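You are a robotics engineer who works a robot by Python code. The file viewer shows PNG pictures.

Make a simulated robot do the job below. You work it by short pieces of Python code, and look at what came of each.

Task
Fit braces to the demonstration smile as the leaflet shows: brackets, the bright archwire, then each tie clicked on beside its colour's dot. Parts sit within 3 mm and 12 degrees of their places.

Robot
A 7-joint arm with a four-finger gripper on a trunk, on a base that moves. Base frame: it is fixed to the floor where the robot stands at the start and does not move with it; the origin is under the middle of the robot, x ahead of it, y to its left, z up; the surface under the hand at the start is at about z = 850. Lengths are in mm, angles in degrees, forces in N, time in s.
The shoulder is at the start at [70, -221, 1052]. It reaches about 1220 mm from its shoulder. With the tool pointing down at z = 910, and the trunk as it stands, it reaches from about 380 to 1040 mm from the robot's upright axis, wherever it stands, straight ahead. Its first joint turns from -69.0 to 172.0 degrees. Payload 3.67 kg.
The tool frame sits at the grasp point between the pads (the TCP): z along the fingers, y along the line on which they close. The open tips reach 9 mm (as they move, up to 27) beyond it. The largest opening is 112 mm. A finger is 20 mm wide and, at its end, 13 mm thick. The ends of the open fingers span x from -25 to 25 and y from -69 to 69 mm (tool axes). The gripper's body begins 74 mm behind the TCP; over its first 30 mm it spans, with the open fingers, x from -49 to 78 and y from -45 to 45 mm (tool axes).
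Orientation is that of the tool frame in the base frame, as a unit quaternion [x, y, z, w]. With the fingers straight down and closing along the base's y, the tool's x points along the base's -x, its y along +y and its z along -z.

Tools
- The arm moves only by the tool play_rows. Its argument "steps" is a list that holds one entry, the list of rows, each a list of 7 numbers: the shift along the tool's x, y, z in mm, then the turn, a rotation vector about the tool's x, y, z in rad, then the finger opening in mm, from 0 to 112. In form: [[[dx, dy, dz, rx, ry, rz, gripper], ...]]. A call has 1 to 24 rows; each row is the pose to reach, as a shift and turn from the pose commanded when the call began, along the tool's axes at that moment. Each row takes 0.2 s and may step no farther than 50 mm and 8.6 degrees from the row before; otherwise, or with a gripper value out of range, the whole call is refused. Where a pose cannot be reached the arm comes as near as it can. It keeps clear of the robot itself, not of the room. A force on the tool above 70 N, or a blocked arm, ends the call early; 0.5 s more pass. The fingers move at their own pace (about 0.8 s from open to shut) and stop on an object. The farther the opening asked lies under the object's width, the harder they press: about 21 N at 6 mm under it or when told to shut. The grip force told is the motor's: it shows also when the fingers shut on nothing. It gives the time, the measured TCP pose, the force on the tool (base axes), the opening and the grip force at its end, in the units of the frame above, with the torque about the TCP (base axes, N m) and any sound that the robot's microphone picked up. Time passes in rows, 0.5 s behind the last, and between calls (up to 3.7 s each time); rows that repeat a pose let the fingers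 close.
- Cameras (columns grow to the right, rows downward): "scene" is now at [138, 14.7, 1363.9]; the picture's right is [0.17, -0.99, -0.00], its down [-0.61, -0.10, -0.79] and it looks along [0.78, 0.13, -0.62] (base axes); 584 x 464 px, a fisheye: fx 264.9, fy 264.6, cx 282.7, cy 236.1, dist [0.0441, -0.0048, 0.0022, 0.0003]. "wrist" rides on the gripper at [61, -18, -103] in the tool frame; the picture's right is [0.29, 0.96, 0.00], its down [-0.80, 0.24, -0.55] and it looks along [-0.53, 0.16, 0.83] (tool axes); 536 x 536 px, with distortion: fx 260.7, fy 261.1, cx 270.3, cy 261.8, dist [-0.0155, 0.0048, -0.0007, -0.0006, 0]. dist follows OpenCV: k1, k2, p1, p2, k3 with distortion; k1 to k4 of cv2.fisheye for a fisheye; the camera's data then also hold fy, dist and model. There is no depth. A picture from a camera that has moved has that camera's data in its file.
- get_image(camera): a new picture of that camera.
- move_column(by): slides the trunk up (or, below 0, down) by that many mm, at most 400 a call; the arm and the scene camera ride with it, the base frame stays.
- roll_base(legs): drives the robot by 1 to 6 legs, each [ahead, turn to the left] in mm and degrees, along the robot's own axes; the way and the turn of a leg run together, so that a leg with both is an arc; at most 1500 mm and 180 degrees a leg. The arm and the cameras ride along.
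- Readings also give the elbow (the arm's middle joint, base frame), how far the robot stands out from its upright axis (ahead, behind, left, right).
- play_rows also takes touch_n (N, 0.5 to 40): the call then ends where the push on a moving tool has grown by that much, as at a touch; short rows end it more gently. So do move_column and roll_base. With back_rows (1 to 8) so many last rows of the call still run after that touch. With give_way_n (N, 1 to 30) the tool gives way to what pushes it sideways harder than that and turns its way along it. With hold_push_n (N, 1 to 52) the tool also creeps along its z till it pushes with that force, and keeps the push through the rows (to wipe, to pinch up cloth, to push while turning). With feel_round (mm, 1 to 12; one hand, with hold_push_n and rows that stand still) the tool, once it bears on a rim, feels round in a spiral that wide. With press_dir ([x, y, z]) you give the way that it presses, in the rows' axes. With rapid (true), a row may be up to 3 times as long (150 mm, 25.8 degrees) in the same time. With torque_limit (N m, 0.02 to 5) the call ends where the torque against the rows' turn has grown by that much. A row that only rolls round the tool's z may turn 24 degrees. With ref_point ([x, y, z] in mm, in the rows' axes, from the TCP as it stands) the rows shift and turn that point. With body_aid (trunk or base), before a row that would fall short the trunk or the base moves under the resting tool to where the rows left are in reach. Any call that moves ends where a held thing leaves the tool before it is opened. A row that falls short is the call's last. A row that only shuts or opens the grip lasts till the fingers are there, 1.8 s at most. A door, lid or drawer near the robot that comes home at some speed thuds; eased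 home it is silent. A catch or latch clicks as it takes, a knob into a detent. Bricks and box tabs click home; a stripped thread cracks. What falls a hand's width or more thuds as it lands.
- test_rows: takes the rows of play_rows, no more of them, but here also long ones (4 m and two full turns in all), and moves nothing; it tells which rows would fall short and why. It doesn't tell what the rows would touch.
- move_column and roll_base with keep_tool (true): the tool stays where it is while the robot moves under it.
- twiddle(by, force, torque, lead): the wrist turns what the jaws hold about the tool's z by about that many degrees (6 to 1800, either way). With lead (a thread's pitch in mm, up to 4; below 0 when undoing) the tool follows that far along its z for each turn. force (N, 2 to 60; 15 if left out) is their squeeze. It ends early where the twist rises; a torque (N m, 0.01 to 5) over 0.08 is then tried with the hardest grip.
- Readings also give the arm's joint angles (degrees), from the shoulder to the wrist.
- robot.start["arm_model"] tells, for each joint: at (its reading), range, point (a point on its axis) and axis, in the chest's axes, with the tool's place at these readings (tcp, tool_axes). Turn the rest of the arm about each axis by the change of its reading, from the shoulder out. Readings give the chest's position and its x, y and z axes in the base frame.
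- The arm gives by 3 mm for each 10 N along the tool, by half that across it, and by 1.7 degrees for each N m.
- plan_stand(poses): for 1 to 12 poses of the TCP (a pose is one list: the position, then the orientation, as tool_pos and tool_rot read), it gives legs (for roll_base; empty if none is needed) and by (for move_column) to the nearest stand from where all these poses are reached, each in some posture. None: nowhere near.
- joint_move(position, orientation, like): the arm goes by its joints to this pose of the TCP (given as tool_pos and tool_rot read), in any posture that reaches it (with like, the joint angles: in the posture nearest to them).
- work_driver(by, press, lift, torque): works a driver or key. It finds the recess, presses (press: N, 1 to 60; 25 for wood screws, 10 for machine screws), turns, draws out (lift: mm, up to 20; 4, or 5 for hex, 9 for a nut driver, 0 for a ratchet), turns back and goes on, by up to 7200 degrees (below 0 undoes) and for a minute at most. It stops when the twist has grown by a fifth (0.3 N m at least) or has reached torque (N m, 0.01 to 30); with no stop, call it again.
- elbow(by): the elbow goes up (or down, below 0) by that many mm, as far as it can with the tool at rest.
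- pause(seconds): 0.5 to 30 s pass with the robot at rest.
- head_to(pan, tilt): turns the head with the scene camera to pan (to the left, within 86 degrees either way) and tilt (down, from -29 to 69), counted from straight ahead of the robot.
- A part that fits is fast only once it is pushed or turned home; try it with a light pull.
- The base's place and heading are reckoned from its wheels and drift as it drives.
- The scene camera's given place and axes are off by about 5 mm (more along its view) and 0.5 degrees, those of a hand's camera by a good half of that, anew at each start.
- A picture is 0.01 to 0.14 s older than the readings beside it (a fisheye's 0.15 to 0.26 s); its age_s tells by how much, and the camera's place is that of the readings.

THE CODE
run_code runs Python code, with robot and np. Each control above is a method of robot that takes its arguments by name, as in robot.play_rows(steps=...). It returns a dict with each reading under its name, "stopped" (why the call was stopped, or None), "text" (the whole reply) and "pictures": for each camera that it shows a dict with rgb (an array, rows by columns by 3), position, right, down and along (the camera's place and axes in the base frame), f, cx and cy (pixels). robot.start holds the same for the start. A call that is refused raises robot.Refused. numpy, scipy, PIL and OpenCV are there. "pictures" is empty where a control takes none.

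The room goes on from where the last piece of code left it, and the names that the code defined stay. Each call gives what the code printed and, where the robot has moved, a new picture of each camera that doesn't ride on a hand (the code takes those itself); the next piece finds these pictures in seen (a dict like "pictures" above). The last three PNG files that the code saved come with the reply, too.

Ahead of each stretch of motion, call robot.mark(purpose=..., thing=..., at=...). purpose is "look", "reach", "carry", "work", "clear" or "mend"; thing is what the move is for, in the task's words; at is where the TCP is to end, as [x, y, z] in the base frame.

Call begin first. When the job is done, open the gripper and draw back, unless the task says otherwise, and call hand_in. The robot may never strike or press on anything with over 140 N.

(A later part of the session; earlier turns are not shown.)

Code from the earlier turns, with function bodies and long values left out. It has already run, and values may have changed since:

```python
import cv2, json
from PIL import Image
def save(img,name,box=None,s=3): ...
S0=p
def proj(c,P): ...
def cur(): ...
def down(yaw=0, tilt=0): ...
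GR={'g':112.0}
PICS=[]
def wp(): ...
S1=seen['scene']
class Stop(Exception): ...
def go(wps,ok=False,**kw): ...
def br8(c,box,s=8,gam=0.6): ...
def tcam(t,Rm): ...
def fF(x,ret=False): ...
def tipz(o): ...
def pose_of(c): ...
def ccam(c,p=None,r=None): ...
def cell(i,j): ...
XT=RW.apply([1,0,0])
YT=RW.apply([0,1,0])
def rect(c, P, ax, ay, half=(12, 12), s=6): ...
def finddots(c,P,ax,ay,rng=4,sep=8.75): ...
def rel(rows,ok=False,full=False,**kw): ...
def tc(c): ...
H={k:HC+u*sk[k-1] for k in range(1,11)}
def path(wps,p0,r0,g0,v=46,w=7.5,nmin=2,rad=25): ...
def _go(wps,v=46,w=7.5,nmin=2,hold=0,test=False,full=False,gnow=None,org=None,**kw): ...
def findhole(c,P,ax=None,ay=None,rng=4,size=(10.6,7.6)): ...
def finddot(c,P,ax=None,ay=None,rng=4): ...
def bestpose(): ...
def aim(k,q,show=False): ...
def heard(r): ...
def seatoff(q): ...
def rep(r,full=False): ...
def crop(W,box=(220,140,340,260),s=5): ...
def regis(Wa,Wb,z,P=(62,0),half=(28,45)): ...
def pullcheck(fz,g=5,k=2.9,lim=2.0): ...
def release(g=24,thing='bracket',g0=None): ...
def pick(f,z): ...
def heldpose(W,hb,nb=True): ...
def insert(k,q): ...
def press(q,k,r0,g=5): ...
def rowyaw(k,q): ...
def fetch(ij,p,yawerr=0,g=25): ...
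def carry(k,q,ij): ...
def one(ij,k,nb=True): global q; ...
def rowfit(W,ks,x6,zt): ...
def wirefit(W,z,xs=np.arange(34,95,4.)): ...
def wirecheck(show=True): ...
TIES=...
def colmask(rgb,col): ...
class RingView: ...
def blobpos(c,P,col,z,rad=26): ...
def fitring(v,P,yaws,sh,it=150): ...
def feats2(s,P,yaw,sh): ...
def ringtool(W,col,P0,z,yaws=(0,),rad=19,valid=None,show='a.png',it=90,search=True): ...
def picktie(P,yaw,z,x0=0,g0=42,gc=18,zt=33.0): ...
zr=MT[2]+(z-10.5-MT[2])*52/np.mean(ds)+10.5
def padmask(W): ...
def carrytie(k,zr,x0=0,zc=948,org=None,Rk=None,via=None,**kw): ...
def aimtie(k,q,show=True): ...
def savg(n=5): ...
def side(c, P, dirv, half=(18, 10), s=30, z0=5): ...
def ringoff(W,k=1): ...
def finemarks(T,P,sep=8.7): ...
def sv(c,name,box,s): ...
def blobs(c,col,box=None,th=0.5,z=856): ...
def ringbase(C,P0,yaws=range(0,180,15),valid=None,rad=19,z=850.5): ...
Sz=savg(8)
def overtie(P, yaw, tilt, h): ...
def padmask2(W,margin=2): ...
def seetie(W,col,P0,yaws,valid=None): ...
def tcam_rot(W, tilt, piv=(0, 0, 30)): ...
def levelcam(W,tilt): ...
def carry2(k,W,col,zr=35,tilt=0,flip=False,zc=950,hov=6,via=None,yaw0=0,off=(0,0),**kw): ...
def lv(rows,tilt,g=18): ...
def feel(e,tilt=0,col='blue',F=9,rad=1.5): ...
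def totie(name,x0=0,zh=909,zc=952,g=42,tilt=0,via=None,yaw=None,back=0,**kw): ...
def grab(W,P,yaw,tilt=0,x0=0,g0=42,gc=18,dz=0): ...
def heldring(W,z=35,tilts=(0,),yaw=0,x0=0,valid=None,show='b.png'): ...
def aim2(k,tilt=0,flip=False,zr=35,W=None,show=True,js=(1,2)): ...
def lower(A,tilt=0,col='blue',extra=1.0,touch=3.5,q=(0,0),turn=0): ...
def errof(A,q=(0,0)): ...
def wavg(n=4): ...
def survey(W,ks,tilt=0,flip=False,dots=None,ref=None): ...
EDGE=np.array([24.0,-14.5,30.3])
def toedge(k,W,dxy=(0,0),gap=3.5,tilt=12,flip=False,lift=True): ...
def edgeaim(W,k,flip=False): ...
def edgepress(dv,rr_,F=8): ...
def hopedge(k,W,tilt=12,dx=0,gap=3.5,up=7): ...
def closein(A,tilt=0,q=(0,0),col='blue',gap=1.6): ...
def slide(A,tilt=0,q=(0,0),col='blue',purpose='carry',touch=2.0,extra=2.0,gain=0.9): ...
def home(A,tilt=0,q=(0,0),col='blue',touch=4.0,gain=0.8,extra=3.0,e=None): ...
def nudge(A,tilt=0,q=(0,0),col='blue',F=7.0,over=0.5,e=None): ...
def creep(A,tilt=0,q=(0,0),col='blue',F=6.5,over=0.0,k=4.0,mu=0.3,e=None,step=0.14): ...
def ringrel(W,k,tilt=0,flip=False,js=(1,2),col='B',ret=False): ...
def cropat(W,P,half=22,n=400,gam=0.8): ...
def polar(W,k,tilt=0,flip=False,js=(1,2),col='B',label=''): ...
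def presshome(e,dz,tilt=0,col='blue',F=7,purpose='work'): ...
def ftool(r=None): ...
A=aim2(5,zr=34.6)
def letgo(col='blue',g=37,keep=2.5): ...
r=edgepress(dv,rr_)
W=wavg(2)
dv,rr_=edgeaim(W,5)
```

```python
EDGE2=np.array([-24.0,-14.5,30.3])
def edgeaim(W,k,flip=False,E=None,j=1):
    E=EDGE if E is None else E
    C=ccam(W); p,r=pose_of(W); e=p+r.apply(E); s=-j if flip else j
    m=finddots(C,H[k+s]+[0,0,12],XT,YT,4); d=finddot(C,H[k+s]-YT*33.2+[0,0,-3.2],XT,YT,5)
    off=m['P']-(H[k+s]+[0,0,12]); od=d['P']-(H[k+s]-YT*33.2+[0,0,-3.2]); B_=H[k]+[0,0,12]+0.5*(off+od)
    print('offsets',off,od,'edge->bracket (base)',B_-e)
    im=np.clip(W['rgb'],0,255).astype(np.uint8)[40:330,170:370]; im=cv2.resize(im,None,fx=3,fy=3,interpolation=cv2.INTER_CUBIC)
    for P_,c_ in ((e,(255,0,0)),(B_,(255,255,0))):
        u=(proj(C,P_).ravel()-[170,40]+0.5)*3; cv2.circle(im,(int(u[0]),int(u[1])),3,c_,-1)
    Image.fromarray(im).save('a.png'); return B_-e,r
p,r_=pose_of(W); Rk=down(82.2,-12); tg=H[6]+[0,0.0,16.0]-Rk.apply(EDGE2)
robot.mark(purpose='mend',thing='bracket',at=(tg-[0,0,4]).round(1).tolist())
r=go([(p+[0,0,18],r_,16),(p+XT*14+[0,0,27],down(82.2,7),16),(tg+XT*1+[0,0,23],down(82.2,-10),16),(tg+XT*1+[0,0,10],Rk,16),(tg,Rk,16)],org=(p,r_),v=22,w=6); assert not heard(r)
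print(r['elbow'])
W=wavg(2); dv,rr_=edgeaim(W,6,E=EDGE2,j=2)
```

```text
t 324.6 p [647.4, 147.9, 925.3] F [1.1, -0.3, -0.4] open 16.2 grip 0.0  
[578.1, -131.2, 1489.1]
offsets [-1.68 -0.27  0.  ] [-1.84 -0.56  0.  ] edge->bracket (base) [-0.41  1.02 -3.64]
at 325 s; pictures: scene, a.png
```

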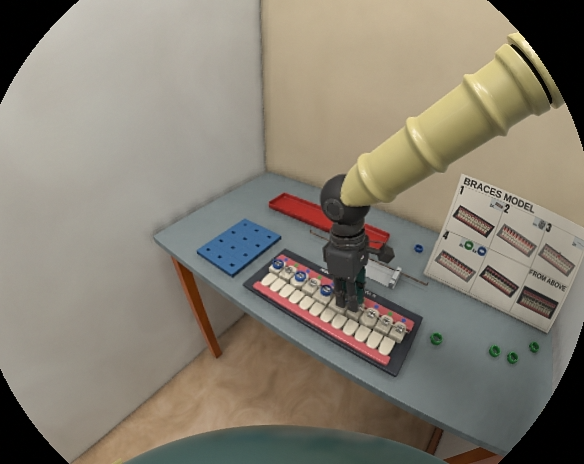

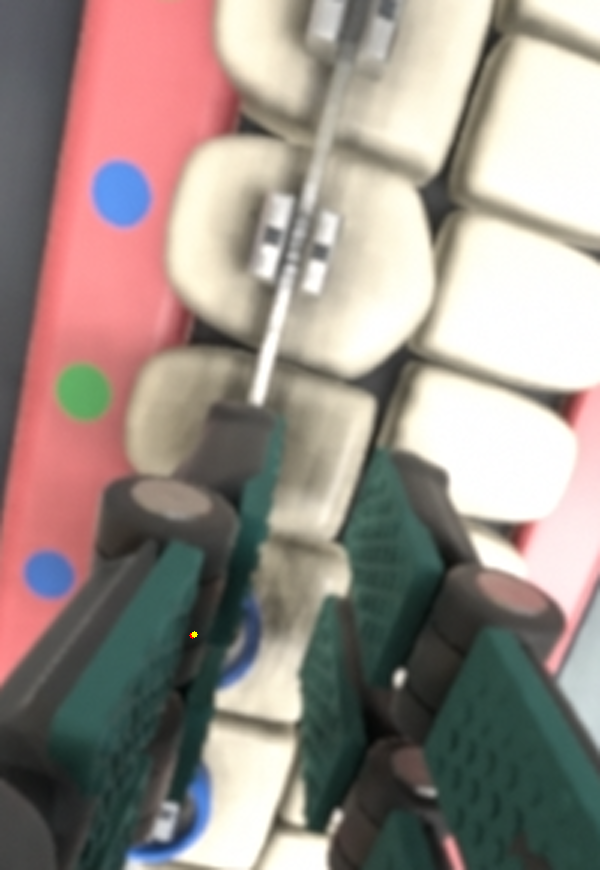

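```python
def edgepress(dv,rr_,F=8):
    robot.mark(purpose='mend',thing='bracket',at=(cur()[0]+dv).round(1).tolist())
    g=-dv[2]; zs=[g*0.45,g-1.0,g-0.3]+list(g+0.5+0.8*np.arange(8))
    return rel([(*rr_.inv().apply([dv[0],dv[1],-z]),16) for z in zs],touch_n=F)
r=edgepress(dv,rr_)
W=wavg(2); dv,rr_=edgeaim(W,6,E=EDGE2,j=2)
```

```text
t 326.9 p [647.9, 150.1, 920.9] F [-0.4, -0.1, 1.4] open 16.2 grip 0.1 STOP stopped in row 9: the force on the tool changed  {'heard': 'snap'}
offsets [-0.93  1.01  0.  ] [-1.16  0.65  0.  ] edge->bracket (base) [-0.63 -0.75  0.39]
at 327 s; pictures: scene, a.png
```

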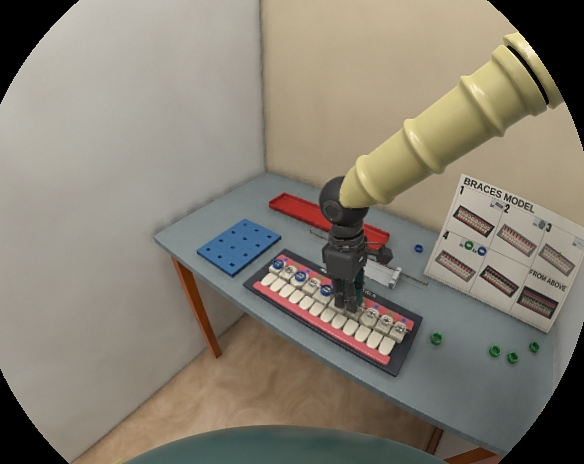

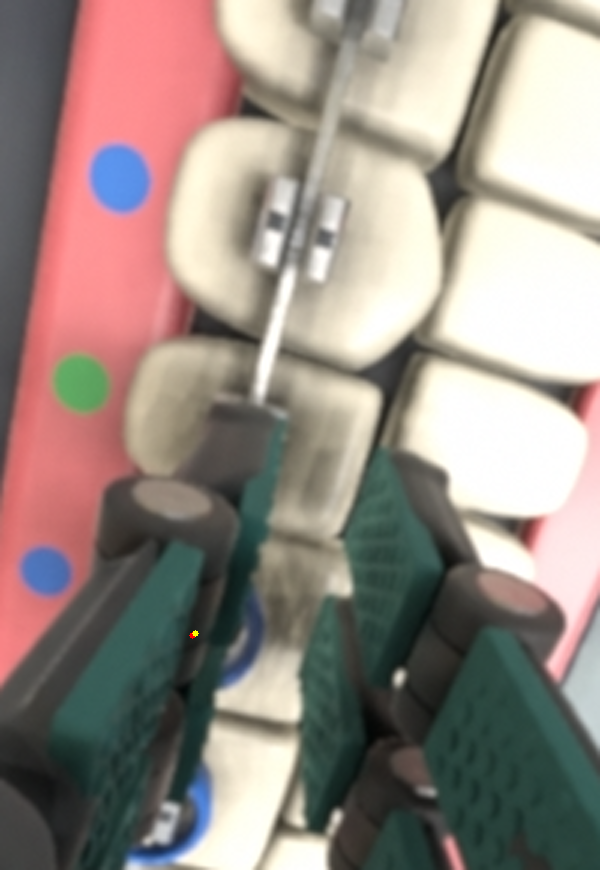

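```python
r=totie('B4',zh=911,zc=958,tilt=2,back=4)
W=wp(); save(W['rgb'],'a.png',None,2)
for b in blobs(ccam(W),'B'): print(b)
P,y_=seetie(W,'B',TIES['B4'],[5],padmask2(W))
```

```text
t 330.4 p [1103.1, 281.7, 911.3] F [0.5, -0.5, 0.0] open 41.5 grip 0.1  
[723.5, 18.2, 1286.7] [120.8, -0.2, 17.5, 55.9, -17.5, -65.3, 31.9]
(array([266. , 207.5]), 863, array([1105.3,  281.2,  856. ]))
ring [1106.32  281.75  849.5 ] yaw 6.1 cost [111.2  90.   85.2  90.3 114.3 104.5]
at 330 s; pictures: scene, a.png, b.png
```

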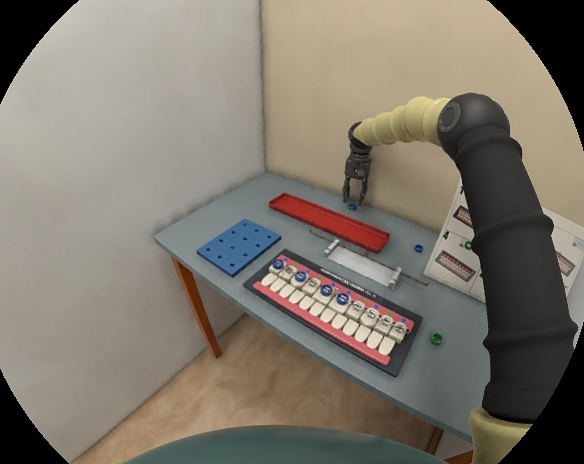

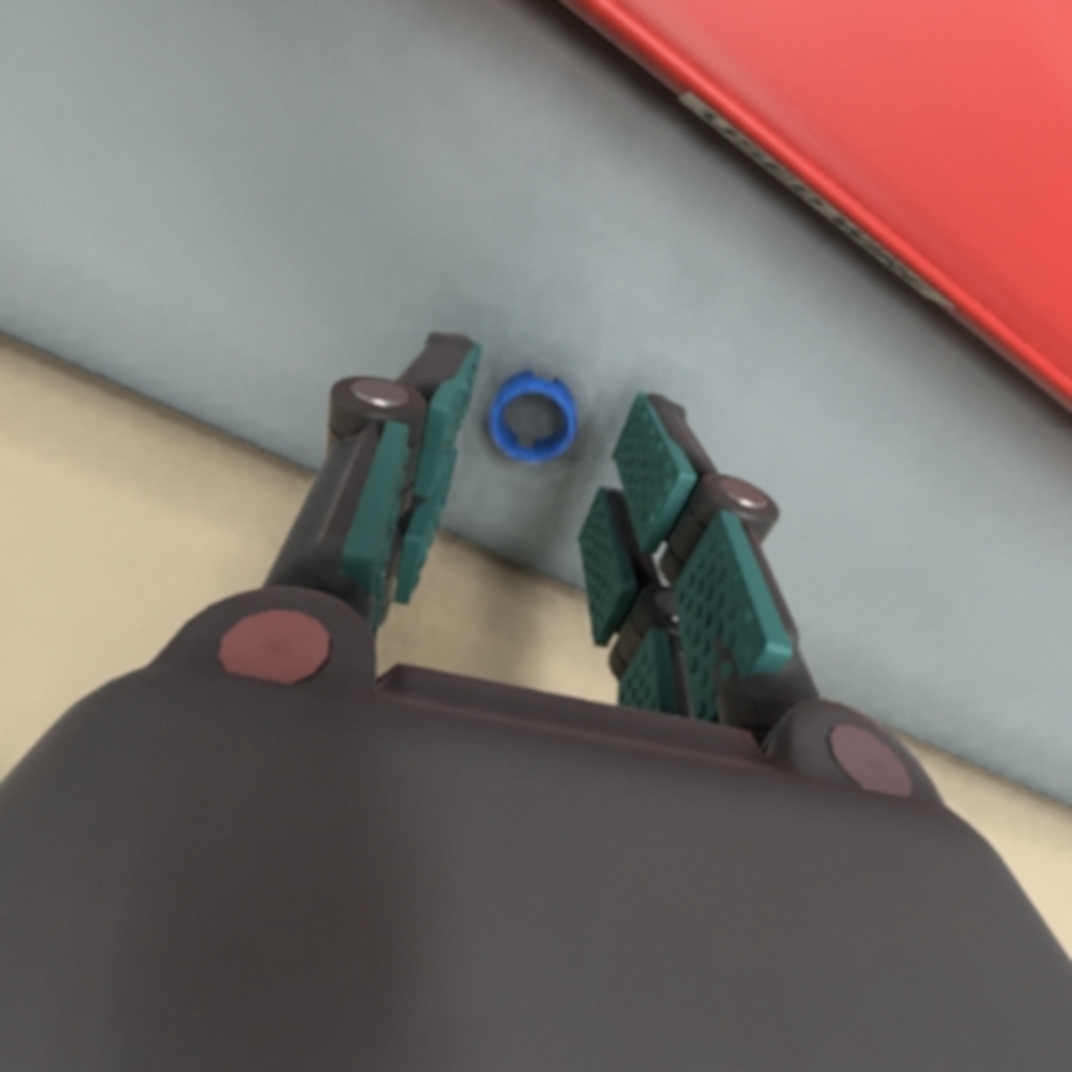

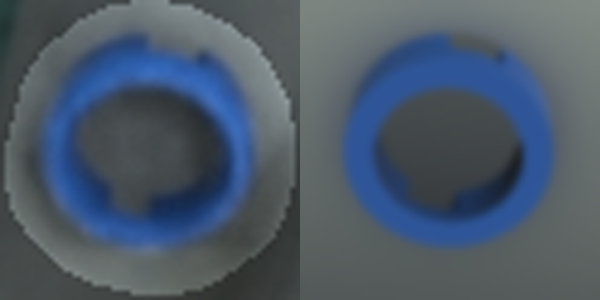

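```python
Wg=grab(W,P,y_,tilt=2)
o=heldring(Wg,34.5,(-2,2,6)); assert 25<Wg['open']<27.2
yw=o[1][3]; zr=pose_of(Wg)[0][2]-848.3; print('zr',zr)
r=carry2(8,Wg,'blue',zr=zr,tilt=2,yaw0=yw if abs(yw)>1.2 else 0,hov=5); print(r['elbow'])
A=aim2(8,2,zr=zr)
assert np.linalg.norm(A['dots'])<8
r=closein(A,2,gap=2.0)
A=aim2(8,2,zr=zr); print(errof(A))
```

```text
shift [-2.06 -0.45 27.62] turn [-0.26  0.02 -1.01]
t 332.0 p [1105.1, 281.2, 883.4] F [-0.15, 0.41, 0.14] open 27.7 grip 18.3  
-2 [-2.1  -0.23 34.5 ] 1.3 120.1
2 [-2.06 -0.26 34.5 ] 0.6 120.2
6 [-1.97 -0.31 34.5 ] 1.5 134.2
Traceback (most recent call last):
  File "code174", line 3, in <module>
    o=heldring(Wg,34.5,(-2,2,6)); assert 25<Wg['open']<27.2
                                         ^^^^^^^^^^^^^^^^^^
AssertionError
at 332 s; pictures: scene, b.png
```

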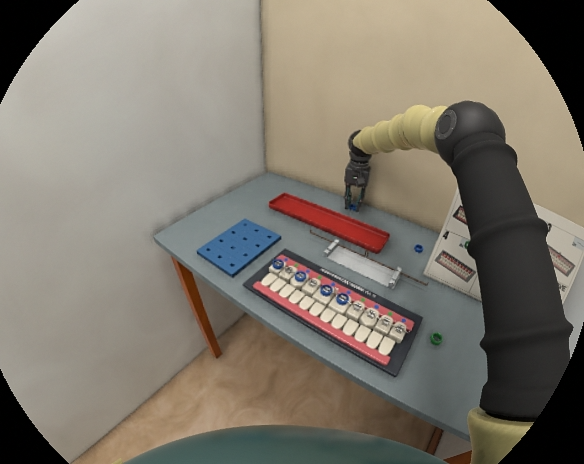

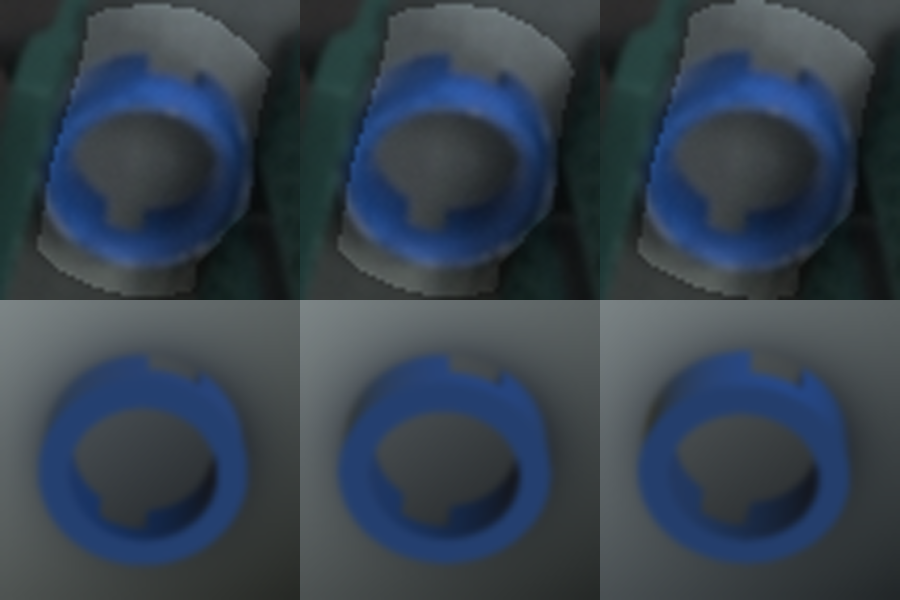

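```python
robot.mark(purpose='mend',thing='blue tie',at=(cur()[0]+cur()[1].apply([-1.7,0,0])).round(1).tolist())
def regrip(dx,dy=0):
    rel([(0,0,0,32),(dx,dy,0,32),(dx,dy,0,18),(dx,dy,0,18)]); return wp()
Wg=regrip(-1.7)
o=heldring(Wg,34.5,(-2,2,6))
```

```text
t 333.9 p [1105.6, 281.0, 882.6] F [0.2, -0.27, -0.03] open 26.2 grip 20.8  
-2 [-0.6  -0.35 34.5 ] 0.3 138.5
2 [-0.47 -0.36 34.5 ] 0.5 142.1
6 [-0.31 -0.45 34.5 ] 0.8 158.3
at 334 s; pictures: scene, b.png
```

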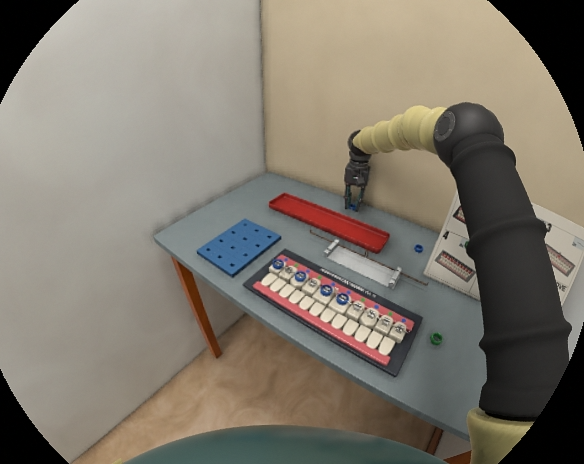

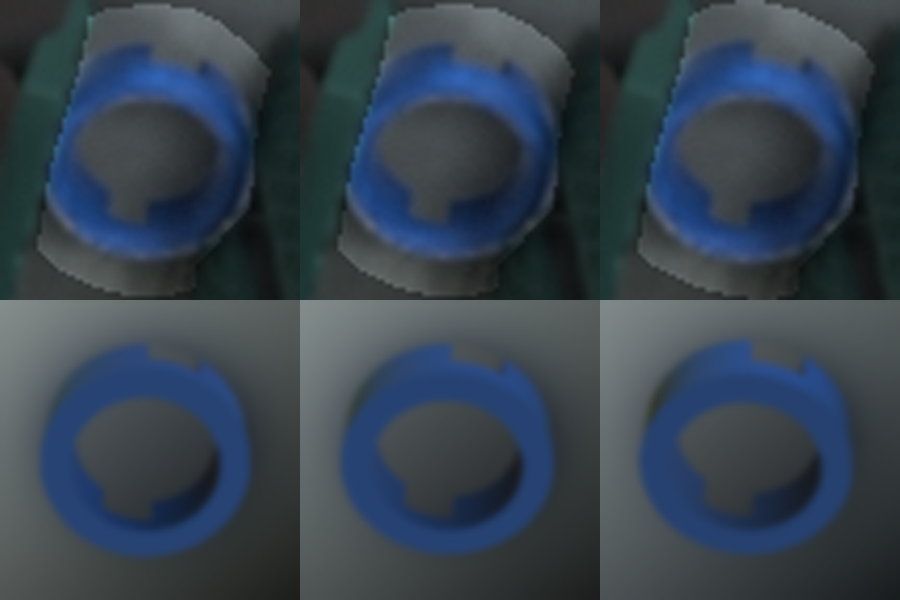

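```python
zr=pose_of(Wg)[0][2]-847.7; print('zr',zr)
r=carry2(8,Wg,'blue',zr=zr,tilt=2,hov=5); print(r['elbow'])
A=aim2(8,2,zr=zr)
assert np.linalg.norm(A['dots'])<8
r=closein(A,2,gap=2.0)
A=aim2(8,2,zr=zr); print(errof(A))
```

```text
zr 35.30600124009993
t 337.6 p [655.7, 90.2, 924.9] F [0.9, -0.1, 0.4] open 26.2 grip 20.6  
[558.0, -235.9, 1496.3]
zt 50.43 vis 50.31 pose [1.1 0.7] dots [-0.69  1.77] (36, 36) slope 0.07 marks [-0.44  1.71] [-0.41  1.68] sep 8.62 sc 0.73 tilt [0.07 0.13]
closein [0.24 1.75] 1.0664532348779545
t 338.4 p [654.1, 90.7, 923.2] F [-1.0, 0.5, -0.7] open 26.2 grip 20.3  
zt 48.41 vis 49.13 pose [ 2.5 -0.8] dots [ 0.45 -0.02] (36, 36) slope 0.06 marks [ 0.63 -0.02] [0.6  0.14] sep 8.50 sc 0.57 tilt [0.03 0.13]
[1.35 0.03]
at 338 s; pictures: scene, a.png
```

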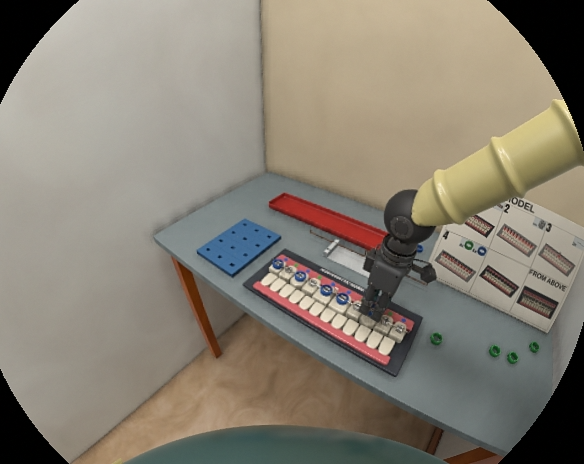

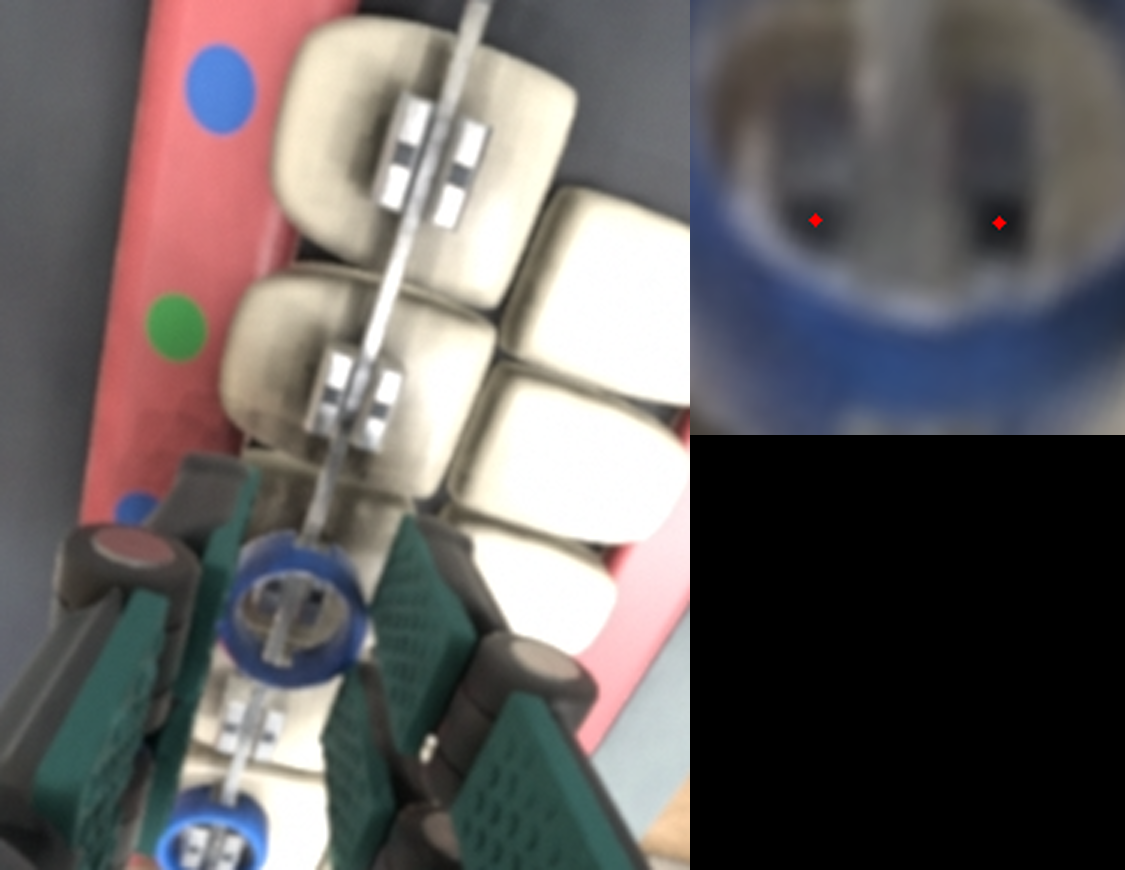

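```python
def slide(A,tilt=0,q=(0,0),col='blue',purpose='carry',touch=2.0,gain=1.0,left=2.2):
    e=errof(A,q)*gain; dz=A['dz']; t=dz-10; print('e',e,'dz',dz)
    robot.mark(purpose=purpose,thing=col+' tie',at=(cur()[0]+cur()[1].apply([e[0],e[1],dz])).round(1).tolist())
    zs=[max(min(t-1.0,t*0.6),-0.3),t-0.3,t+0.3,t+0.9,t+1.6,t+2.7,t+4.5,t+6.4,dz-left]
    return rel(lv([(e[0],e[1],z) for z in zs],tilt,GR['g']),touch_n=touch)
r=slide(A,2)
A=aim2(8,2,zr=zr); print(errof(A),ftool())
```

```text
e [1.35 0.03] dz 11.461948919560172
t 340.5 p [652.0, 88.4, 916.4] F [1.0, 1.7, -0.5] open 26.2 grip 21.2  
zt 41.50 vis 41.54 pose [-0.1 -1.7] dots [-2.03 -0.58] (36, 36) slope -0.01 marks [-1.65 -0.71] [-1.66 -0.46] sep 8.75 sc 0.63 tilt [0.11 0.18]
[-0.98 -0.59] [-1.81 -0.74  0.57]
at 340 s; pictures: scene, a.png
```

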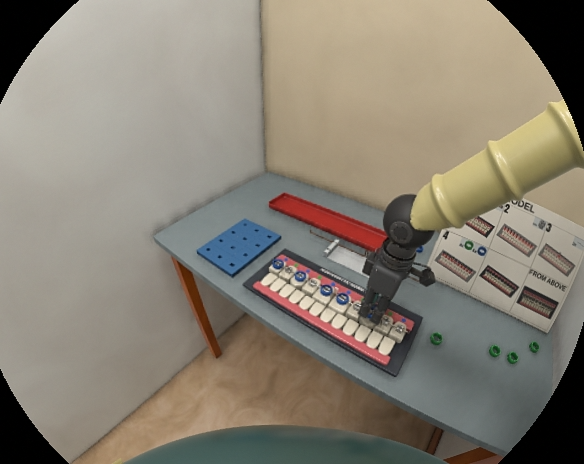

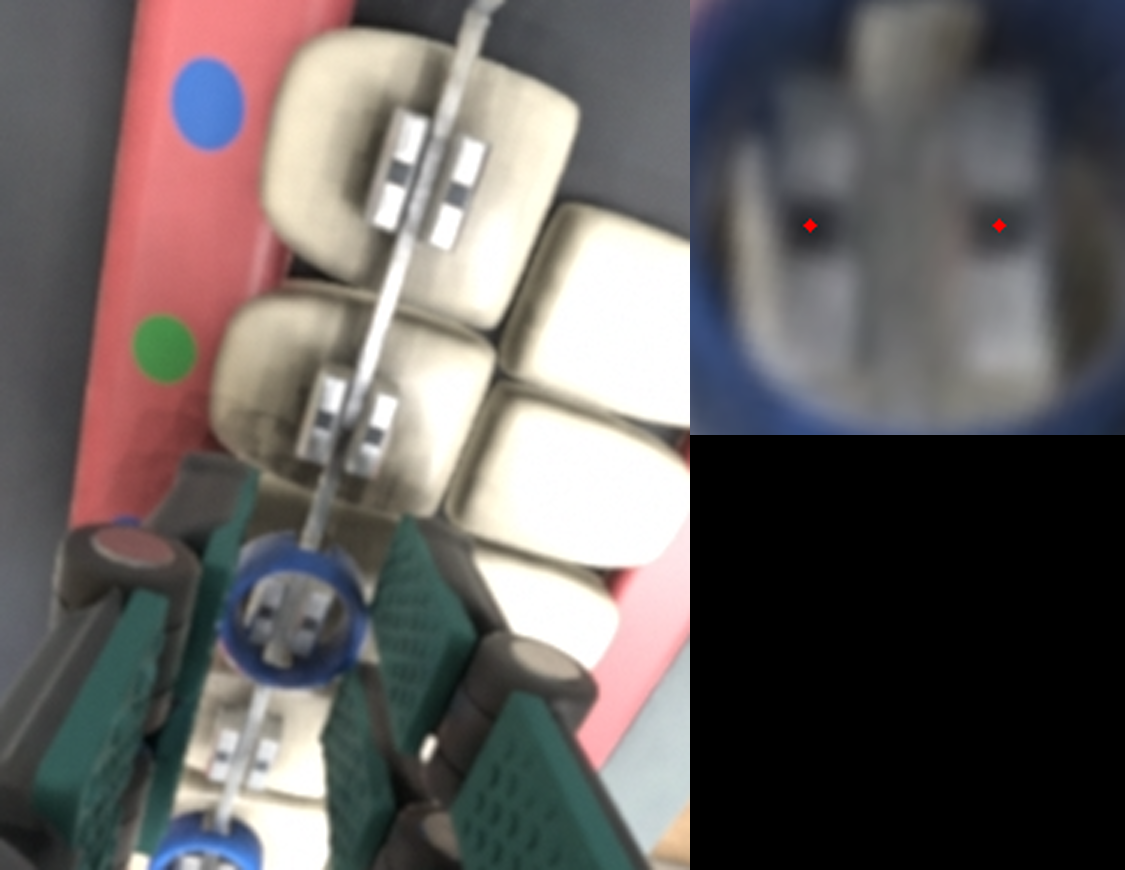

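```python
def recentre(A,tilt=0,q=(0,0),col='blue',left=1.5,gain=0.8,purpose='carry'):
    f=ftool(); e=errof(A,q)+(f[:2]/3.4 if np.linalg.norm(f[:2])>1.3 else 0); e=e*gain; z=A['dz']-left; print('recentre',e,z)
    robot.mark(purpose=purpose,thing=col+' tie',at=(cur()[0]+cur()[1].apply([e[0],e[1],A['dz']])).round(1).tolist())
    return rel(lv([(e[0]*0.8,e[1]*0.8,z*0.3),(e[0],e[1],z*0.75),(e[0],e[1],z)],tilt,GR['g']))
r=recentre(A,2)
A=aim2(8,2,zr=zr); print(errof(A),A['dz'],ftool())
```

```text
recentre [-1.21 -0.65] 2.712270077368217
t 341.4 p [653.4, 89.8, 914.1] F [-0.7, -0.1, -0.3] open 26.2 grip 20.6  
zt 39.33 vis 38.59 pose [ 0.3 -1.1] dots [-1.1   0.73] (36, 36) slope 0.06 marks [-0.92  1.04] [-0.94  0.92] sep 8.88 sc 0.62 tilt [-0.04  0.05]
[-0.2  0.9] 1.65549897085954 [0.21 0.68 0.29]
at 341 s; pictures: scene, a.png
```

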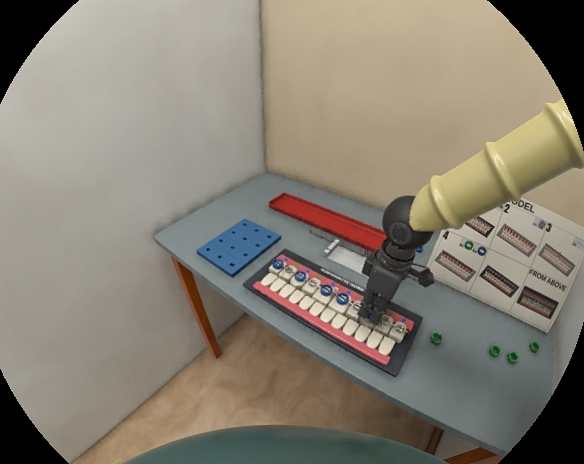

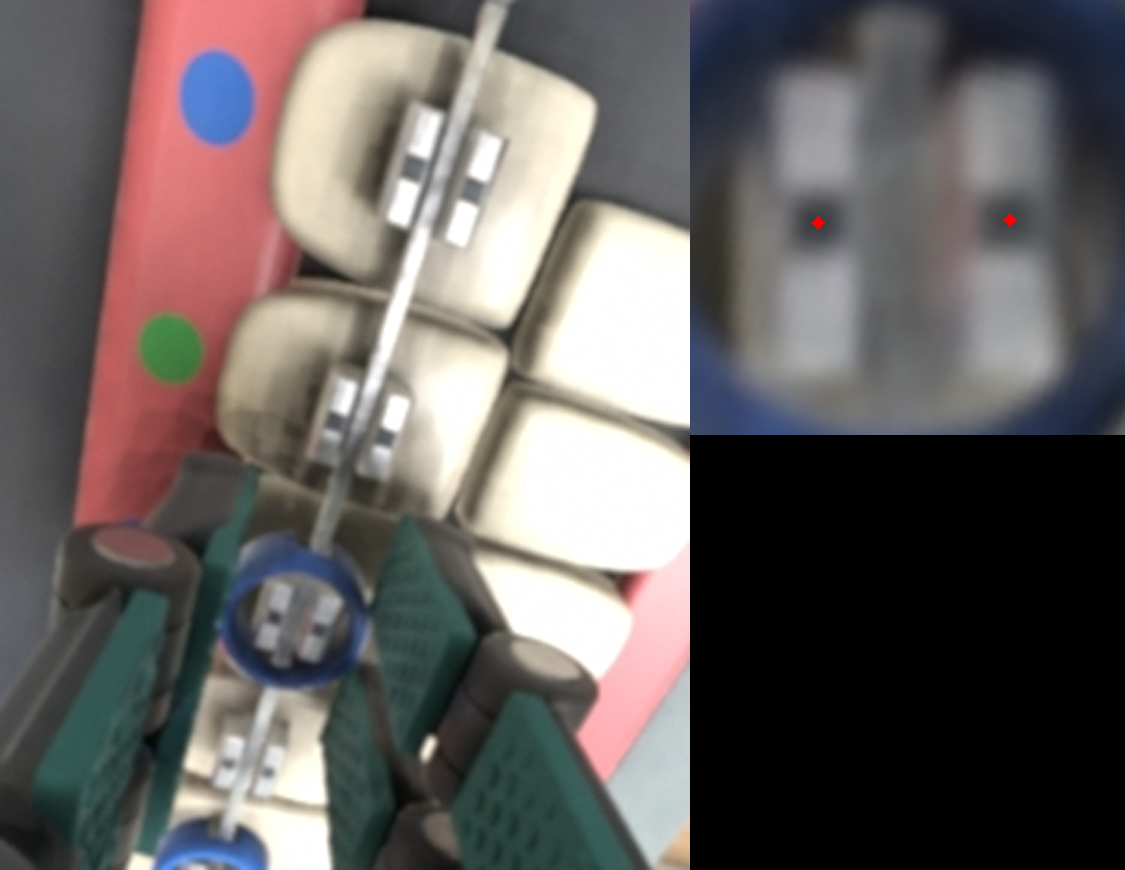

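```python
r=presshome([-0.05,0.65],A['dz'],2); print(ftool())
A=aim2(8,2,zr=zr); _=ringrel(PICS[-1],8,2)
```

```text
t 342.7 p [653.8, 88.4, 912.1] F [-1.3, -4.34, 9.82] open 26.2 grip 20.6  {'heard': 'snap'}
[ 4.17  0.66 -9.96]
zt 37.17 vis 36.83 pose [-0.7 -0.4] dots [-1.21 -0.04] (36, 36) slope -0.00 marks [-0.84  0.09] [-0.84  0.01] sep 9.00 sc 0.70 tilt [-0.22  0.1 ]
k 8 open 26.2 marks [-0.84  0.05 25.  ] dots [-1.21 -0.04] ring-marks [0.48 0.09] 0.22
at 343 s; pictures: scene, a.png
```

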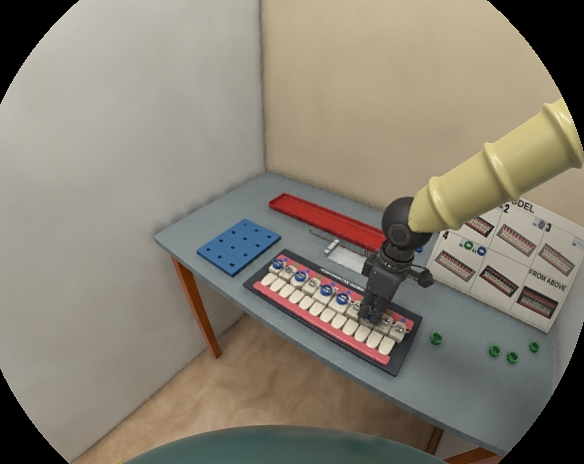

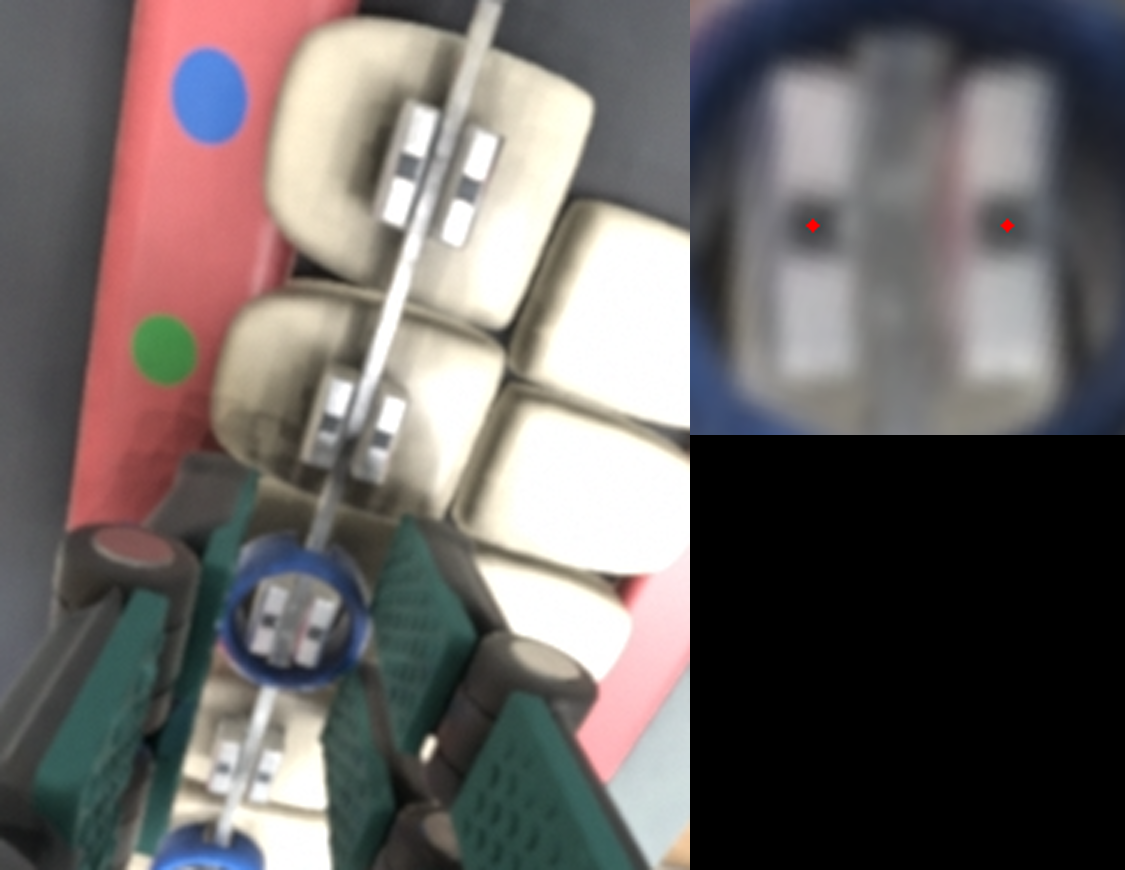

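```python
letgo()
Sy=savg(6)
sv(Sz,'a.png',(390,150,584,400),4)
# every stored wrist view of the remaining ties
for nm_ in ['B6','G1','G2','G3','G4']:
    P=np.r_[TIES[nm_],855]; out=[]
    for i,W_ in enumerate(PICS):
        C=ccam(W_); v=P-C['position']; d=np.linalg.norm(v)
        if v@C['along']<0.5*d: continue
        u=proj(C,P).ravel()
        if 12<u[0]<524 and 12<u[1]<524 and colmask(W_['rgb'][int(u[1])-8:int(u[1])+9,int(u[0])-8:int(u[0])+9],nm_[0]).max()>0.45: out.append((i,round(d),round(float(np.degrees(np.arccos(-v[2]/d))))))
    print(nm_,out)
sv(Sy,'b.png',(390,150,584,400),4)
```

```text
t 343.4 p [653.7, 89.3, 911.6] F [0.1, 0.1, 0.1] open 37.2 grip 0.0  
B6 [(6, 268, 30)]
G1 []
G2 []
G3 []
G4 []
at 343 s; pictures: scene, a.png, b.png
```

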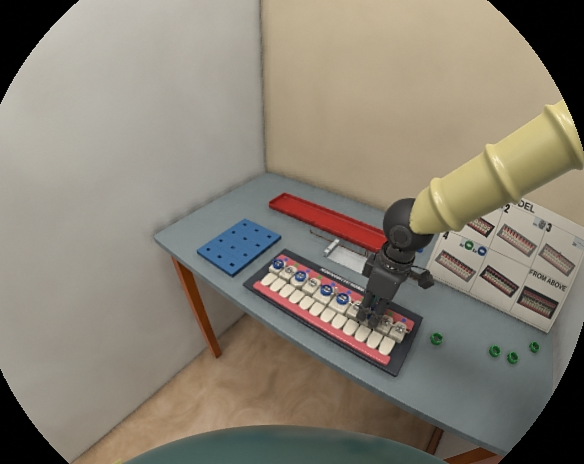

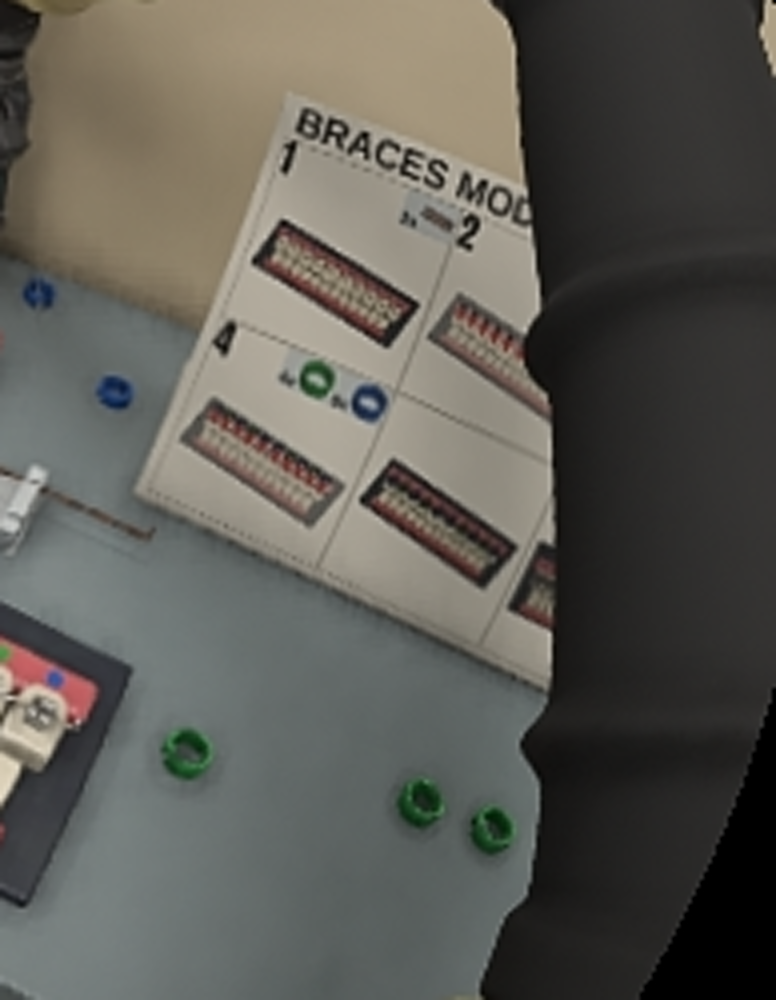

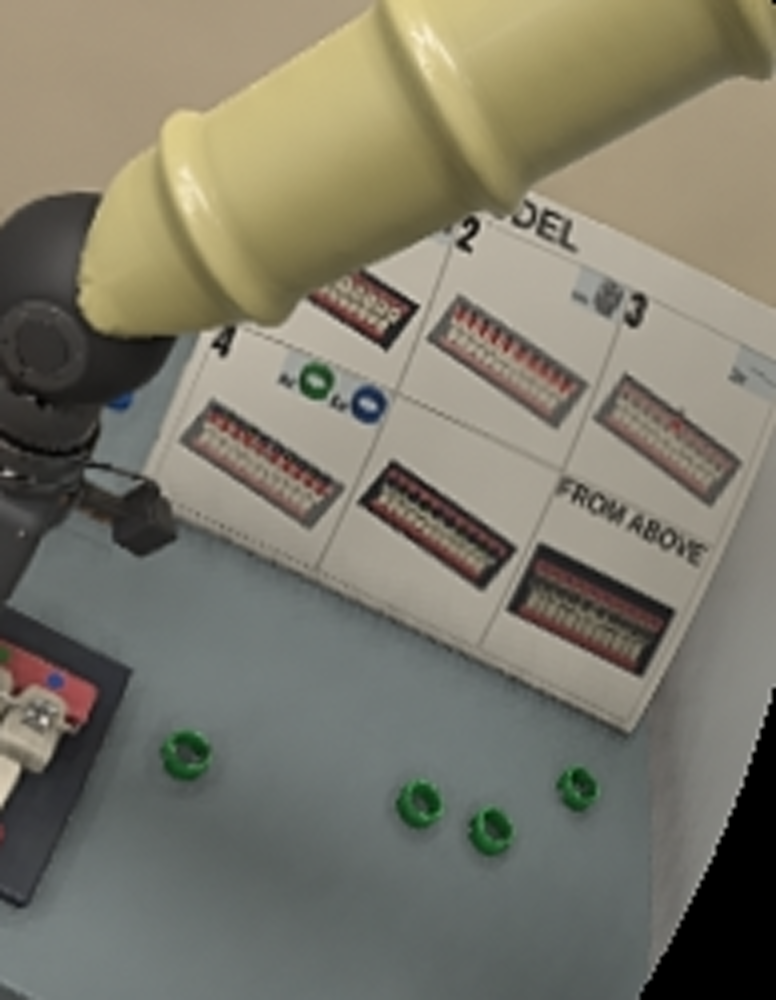

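```python
save(PICS[6]['rgb'],'a.png',None,2)
ims=[]
C6_=ccam(PICS[6]); P,y_,im=ringbase(C6_,TIES['B6'],z=849.5); ims.append(im)
P,y_,im=ringbase(Sz,(995,16)); ims.append(im)
for nm_ in ['G1','G2','G3','G4']:
    b=min(blobs(Sy,'G',(420,320,560,380),th=0.35),key=lambda b:np.linalg.norm(b[2][:2]-TIES[nm_]))
    P,y_,im=ringbase(Sy,b[2]); ims.append(im)
Image.fromarray(np.hstack(ims)).save('b.png')
Image.fromarray(np.hstack([cv2.resize(np.clip(c['rgb'],0,255).astype(np.uint8),None,fx=1.5,fy=1.5) for c in (S0,S1)])).save('c.png'); print(S0['position'],S1['position'])
```

```text
ring [987.45  18.47 849.5 ] yaw 121.8 cost [83.9 81.  80.3 81.2 94.5 92.2]
ring [996.99  15.38 850.5 ] yaw 120.7 cost [14.8 14.6 14.2 14.8 18.  21.9]
ring [682.27 -81.7  850.5 ] yaw 110.7 cost [22.1 20.8 20.3 21.2 26.4 26.6]
ring [ 705.55 -243.69  850.5 ] yaw 72.8 cost [23.6 23.3 23.1 23.3 25.  26.7]
ring [ 704.53 -299.84  850.5 ] yaw 88.1 cost [27.9 26.2 25.6 26.1 29.2 29.8]
ring [ 761.14 -376.08  850.5 ] yaw 112.6 cost [31.5 27.  25.7 25.8 31.1 29.7]
[ 138.    14.7 1363.9] [ 273.4   88.8 1363.8]
at 343 s; pictures: a.png, b.png, c.png
```

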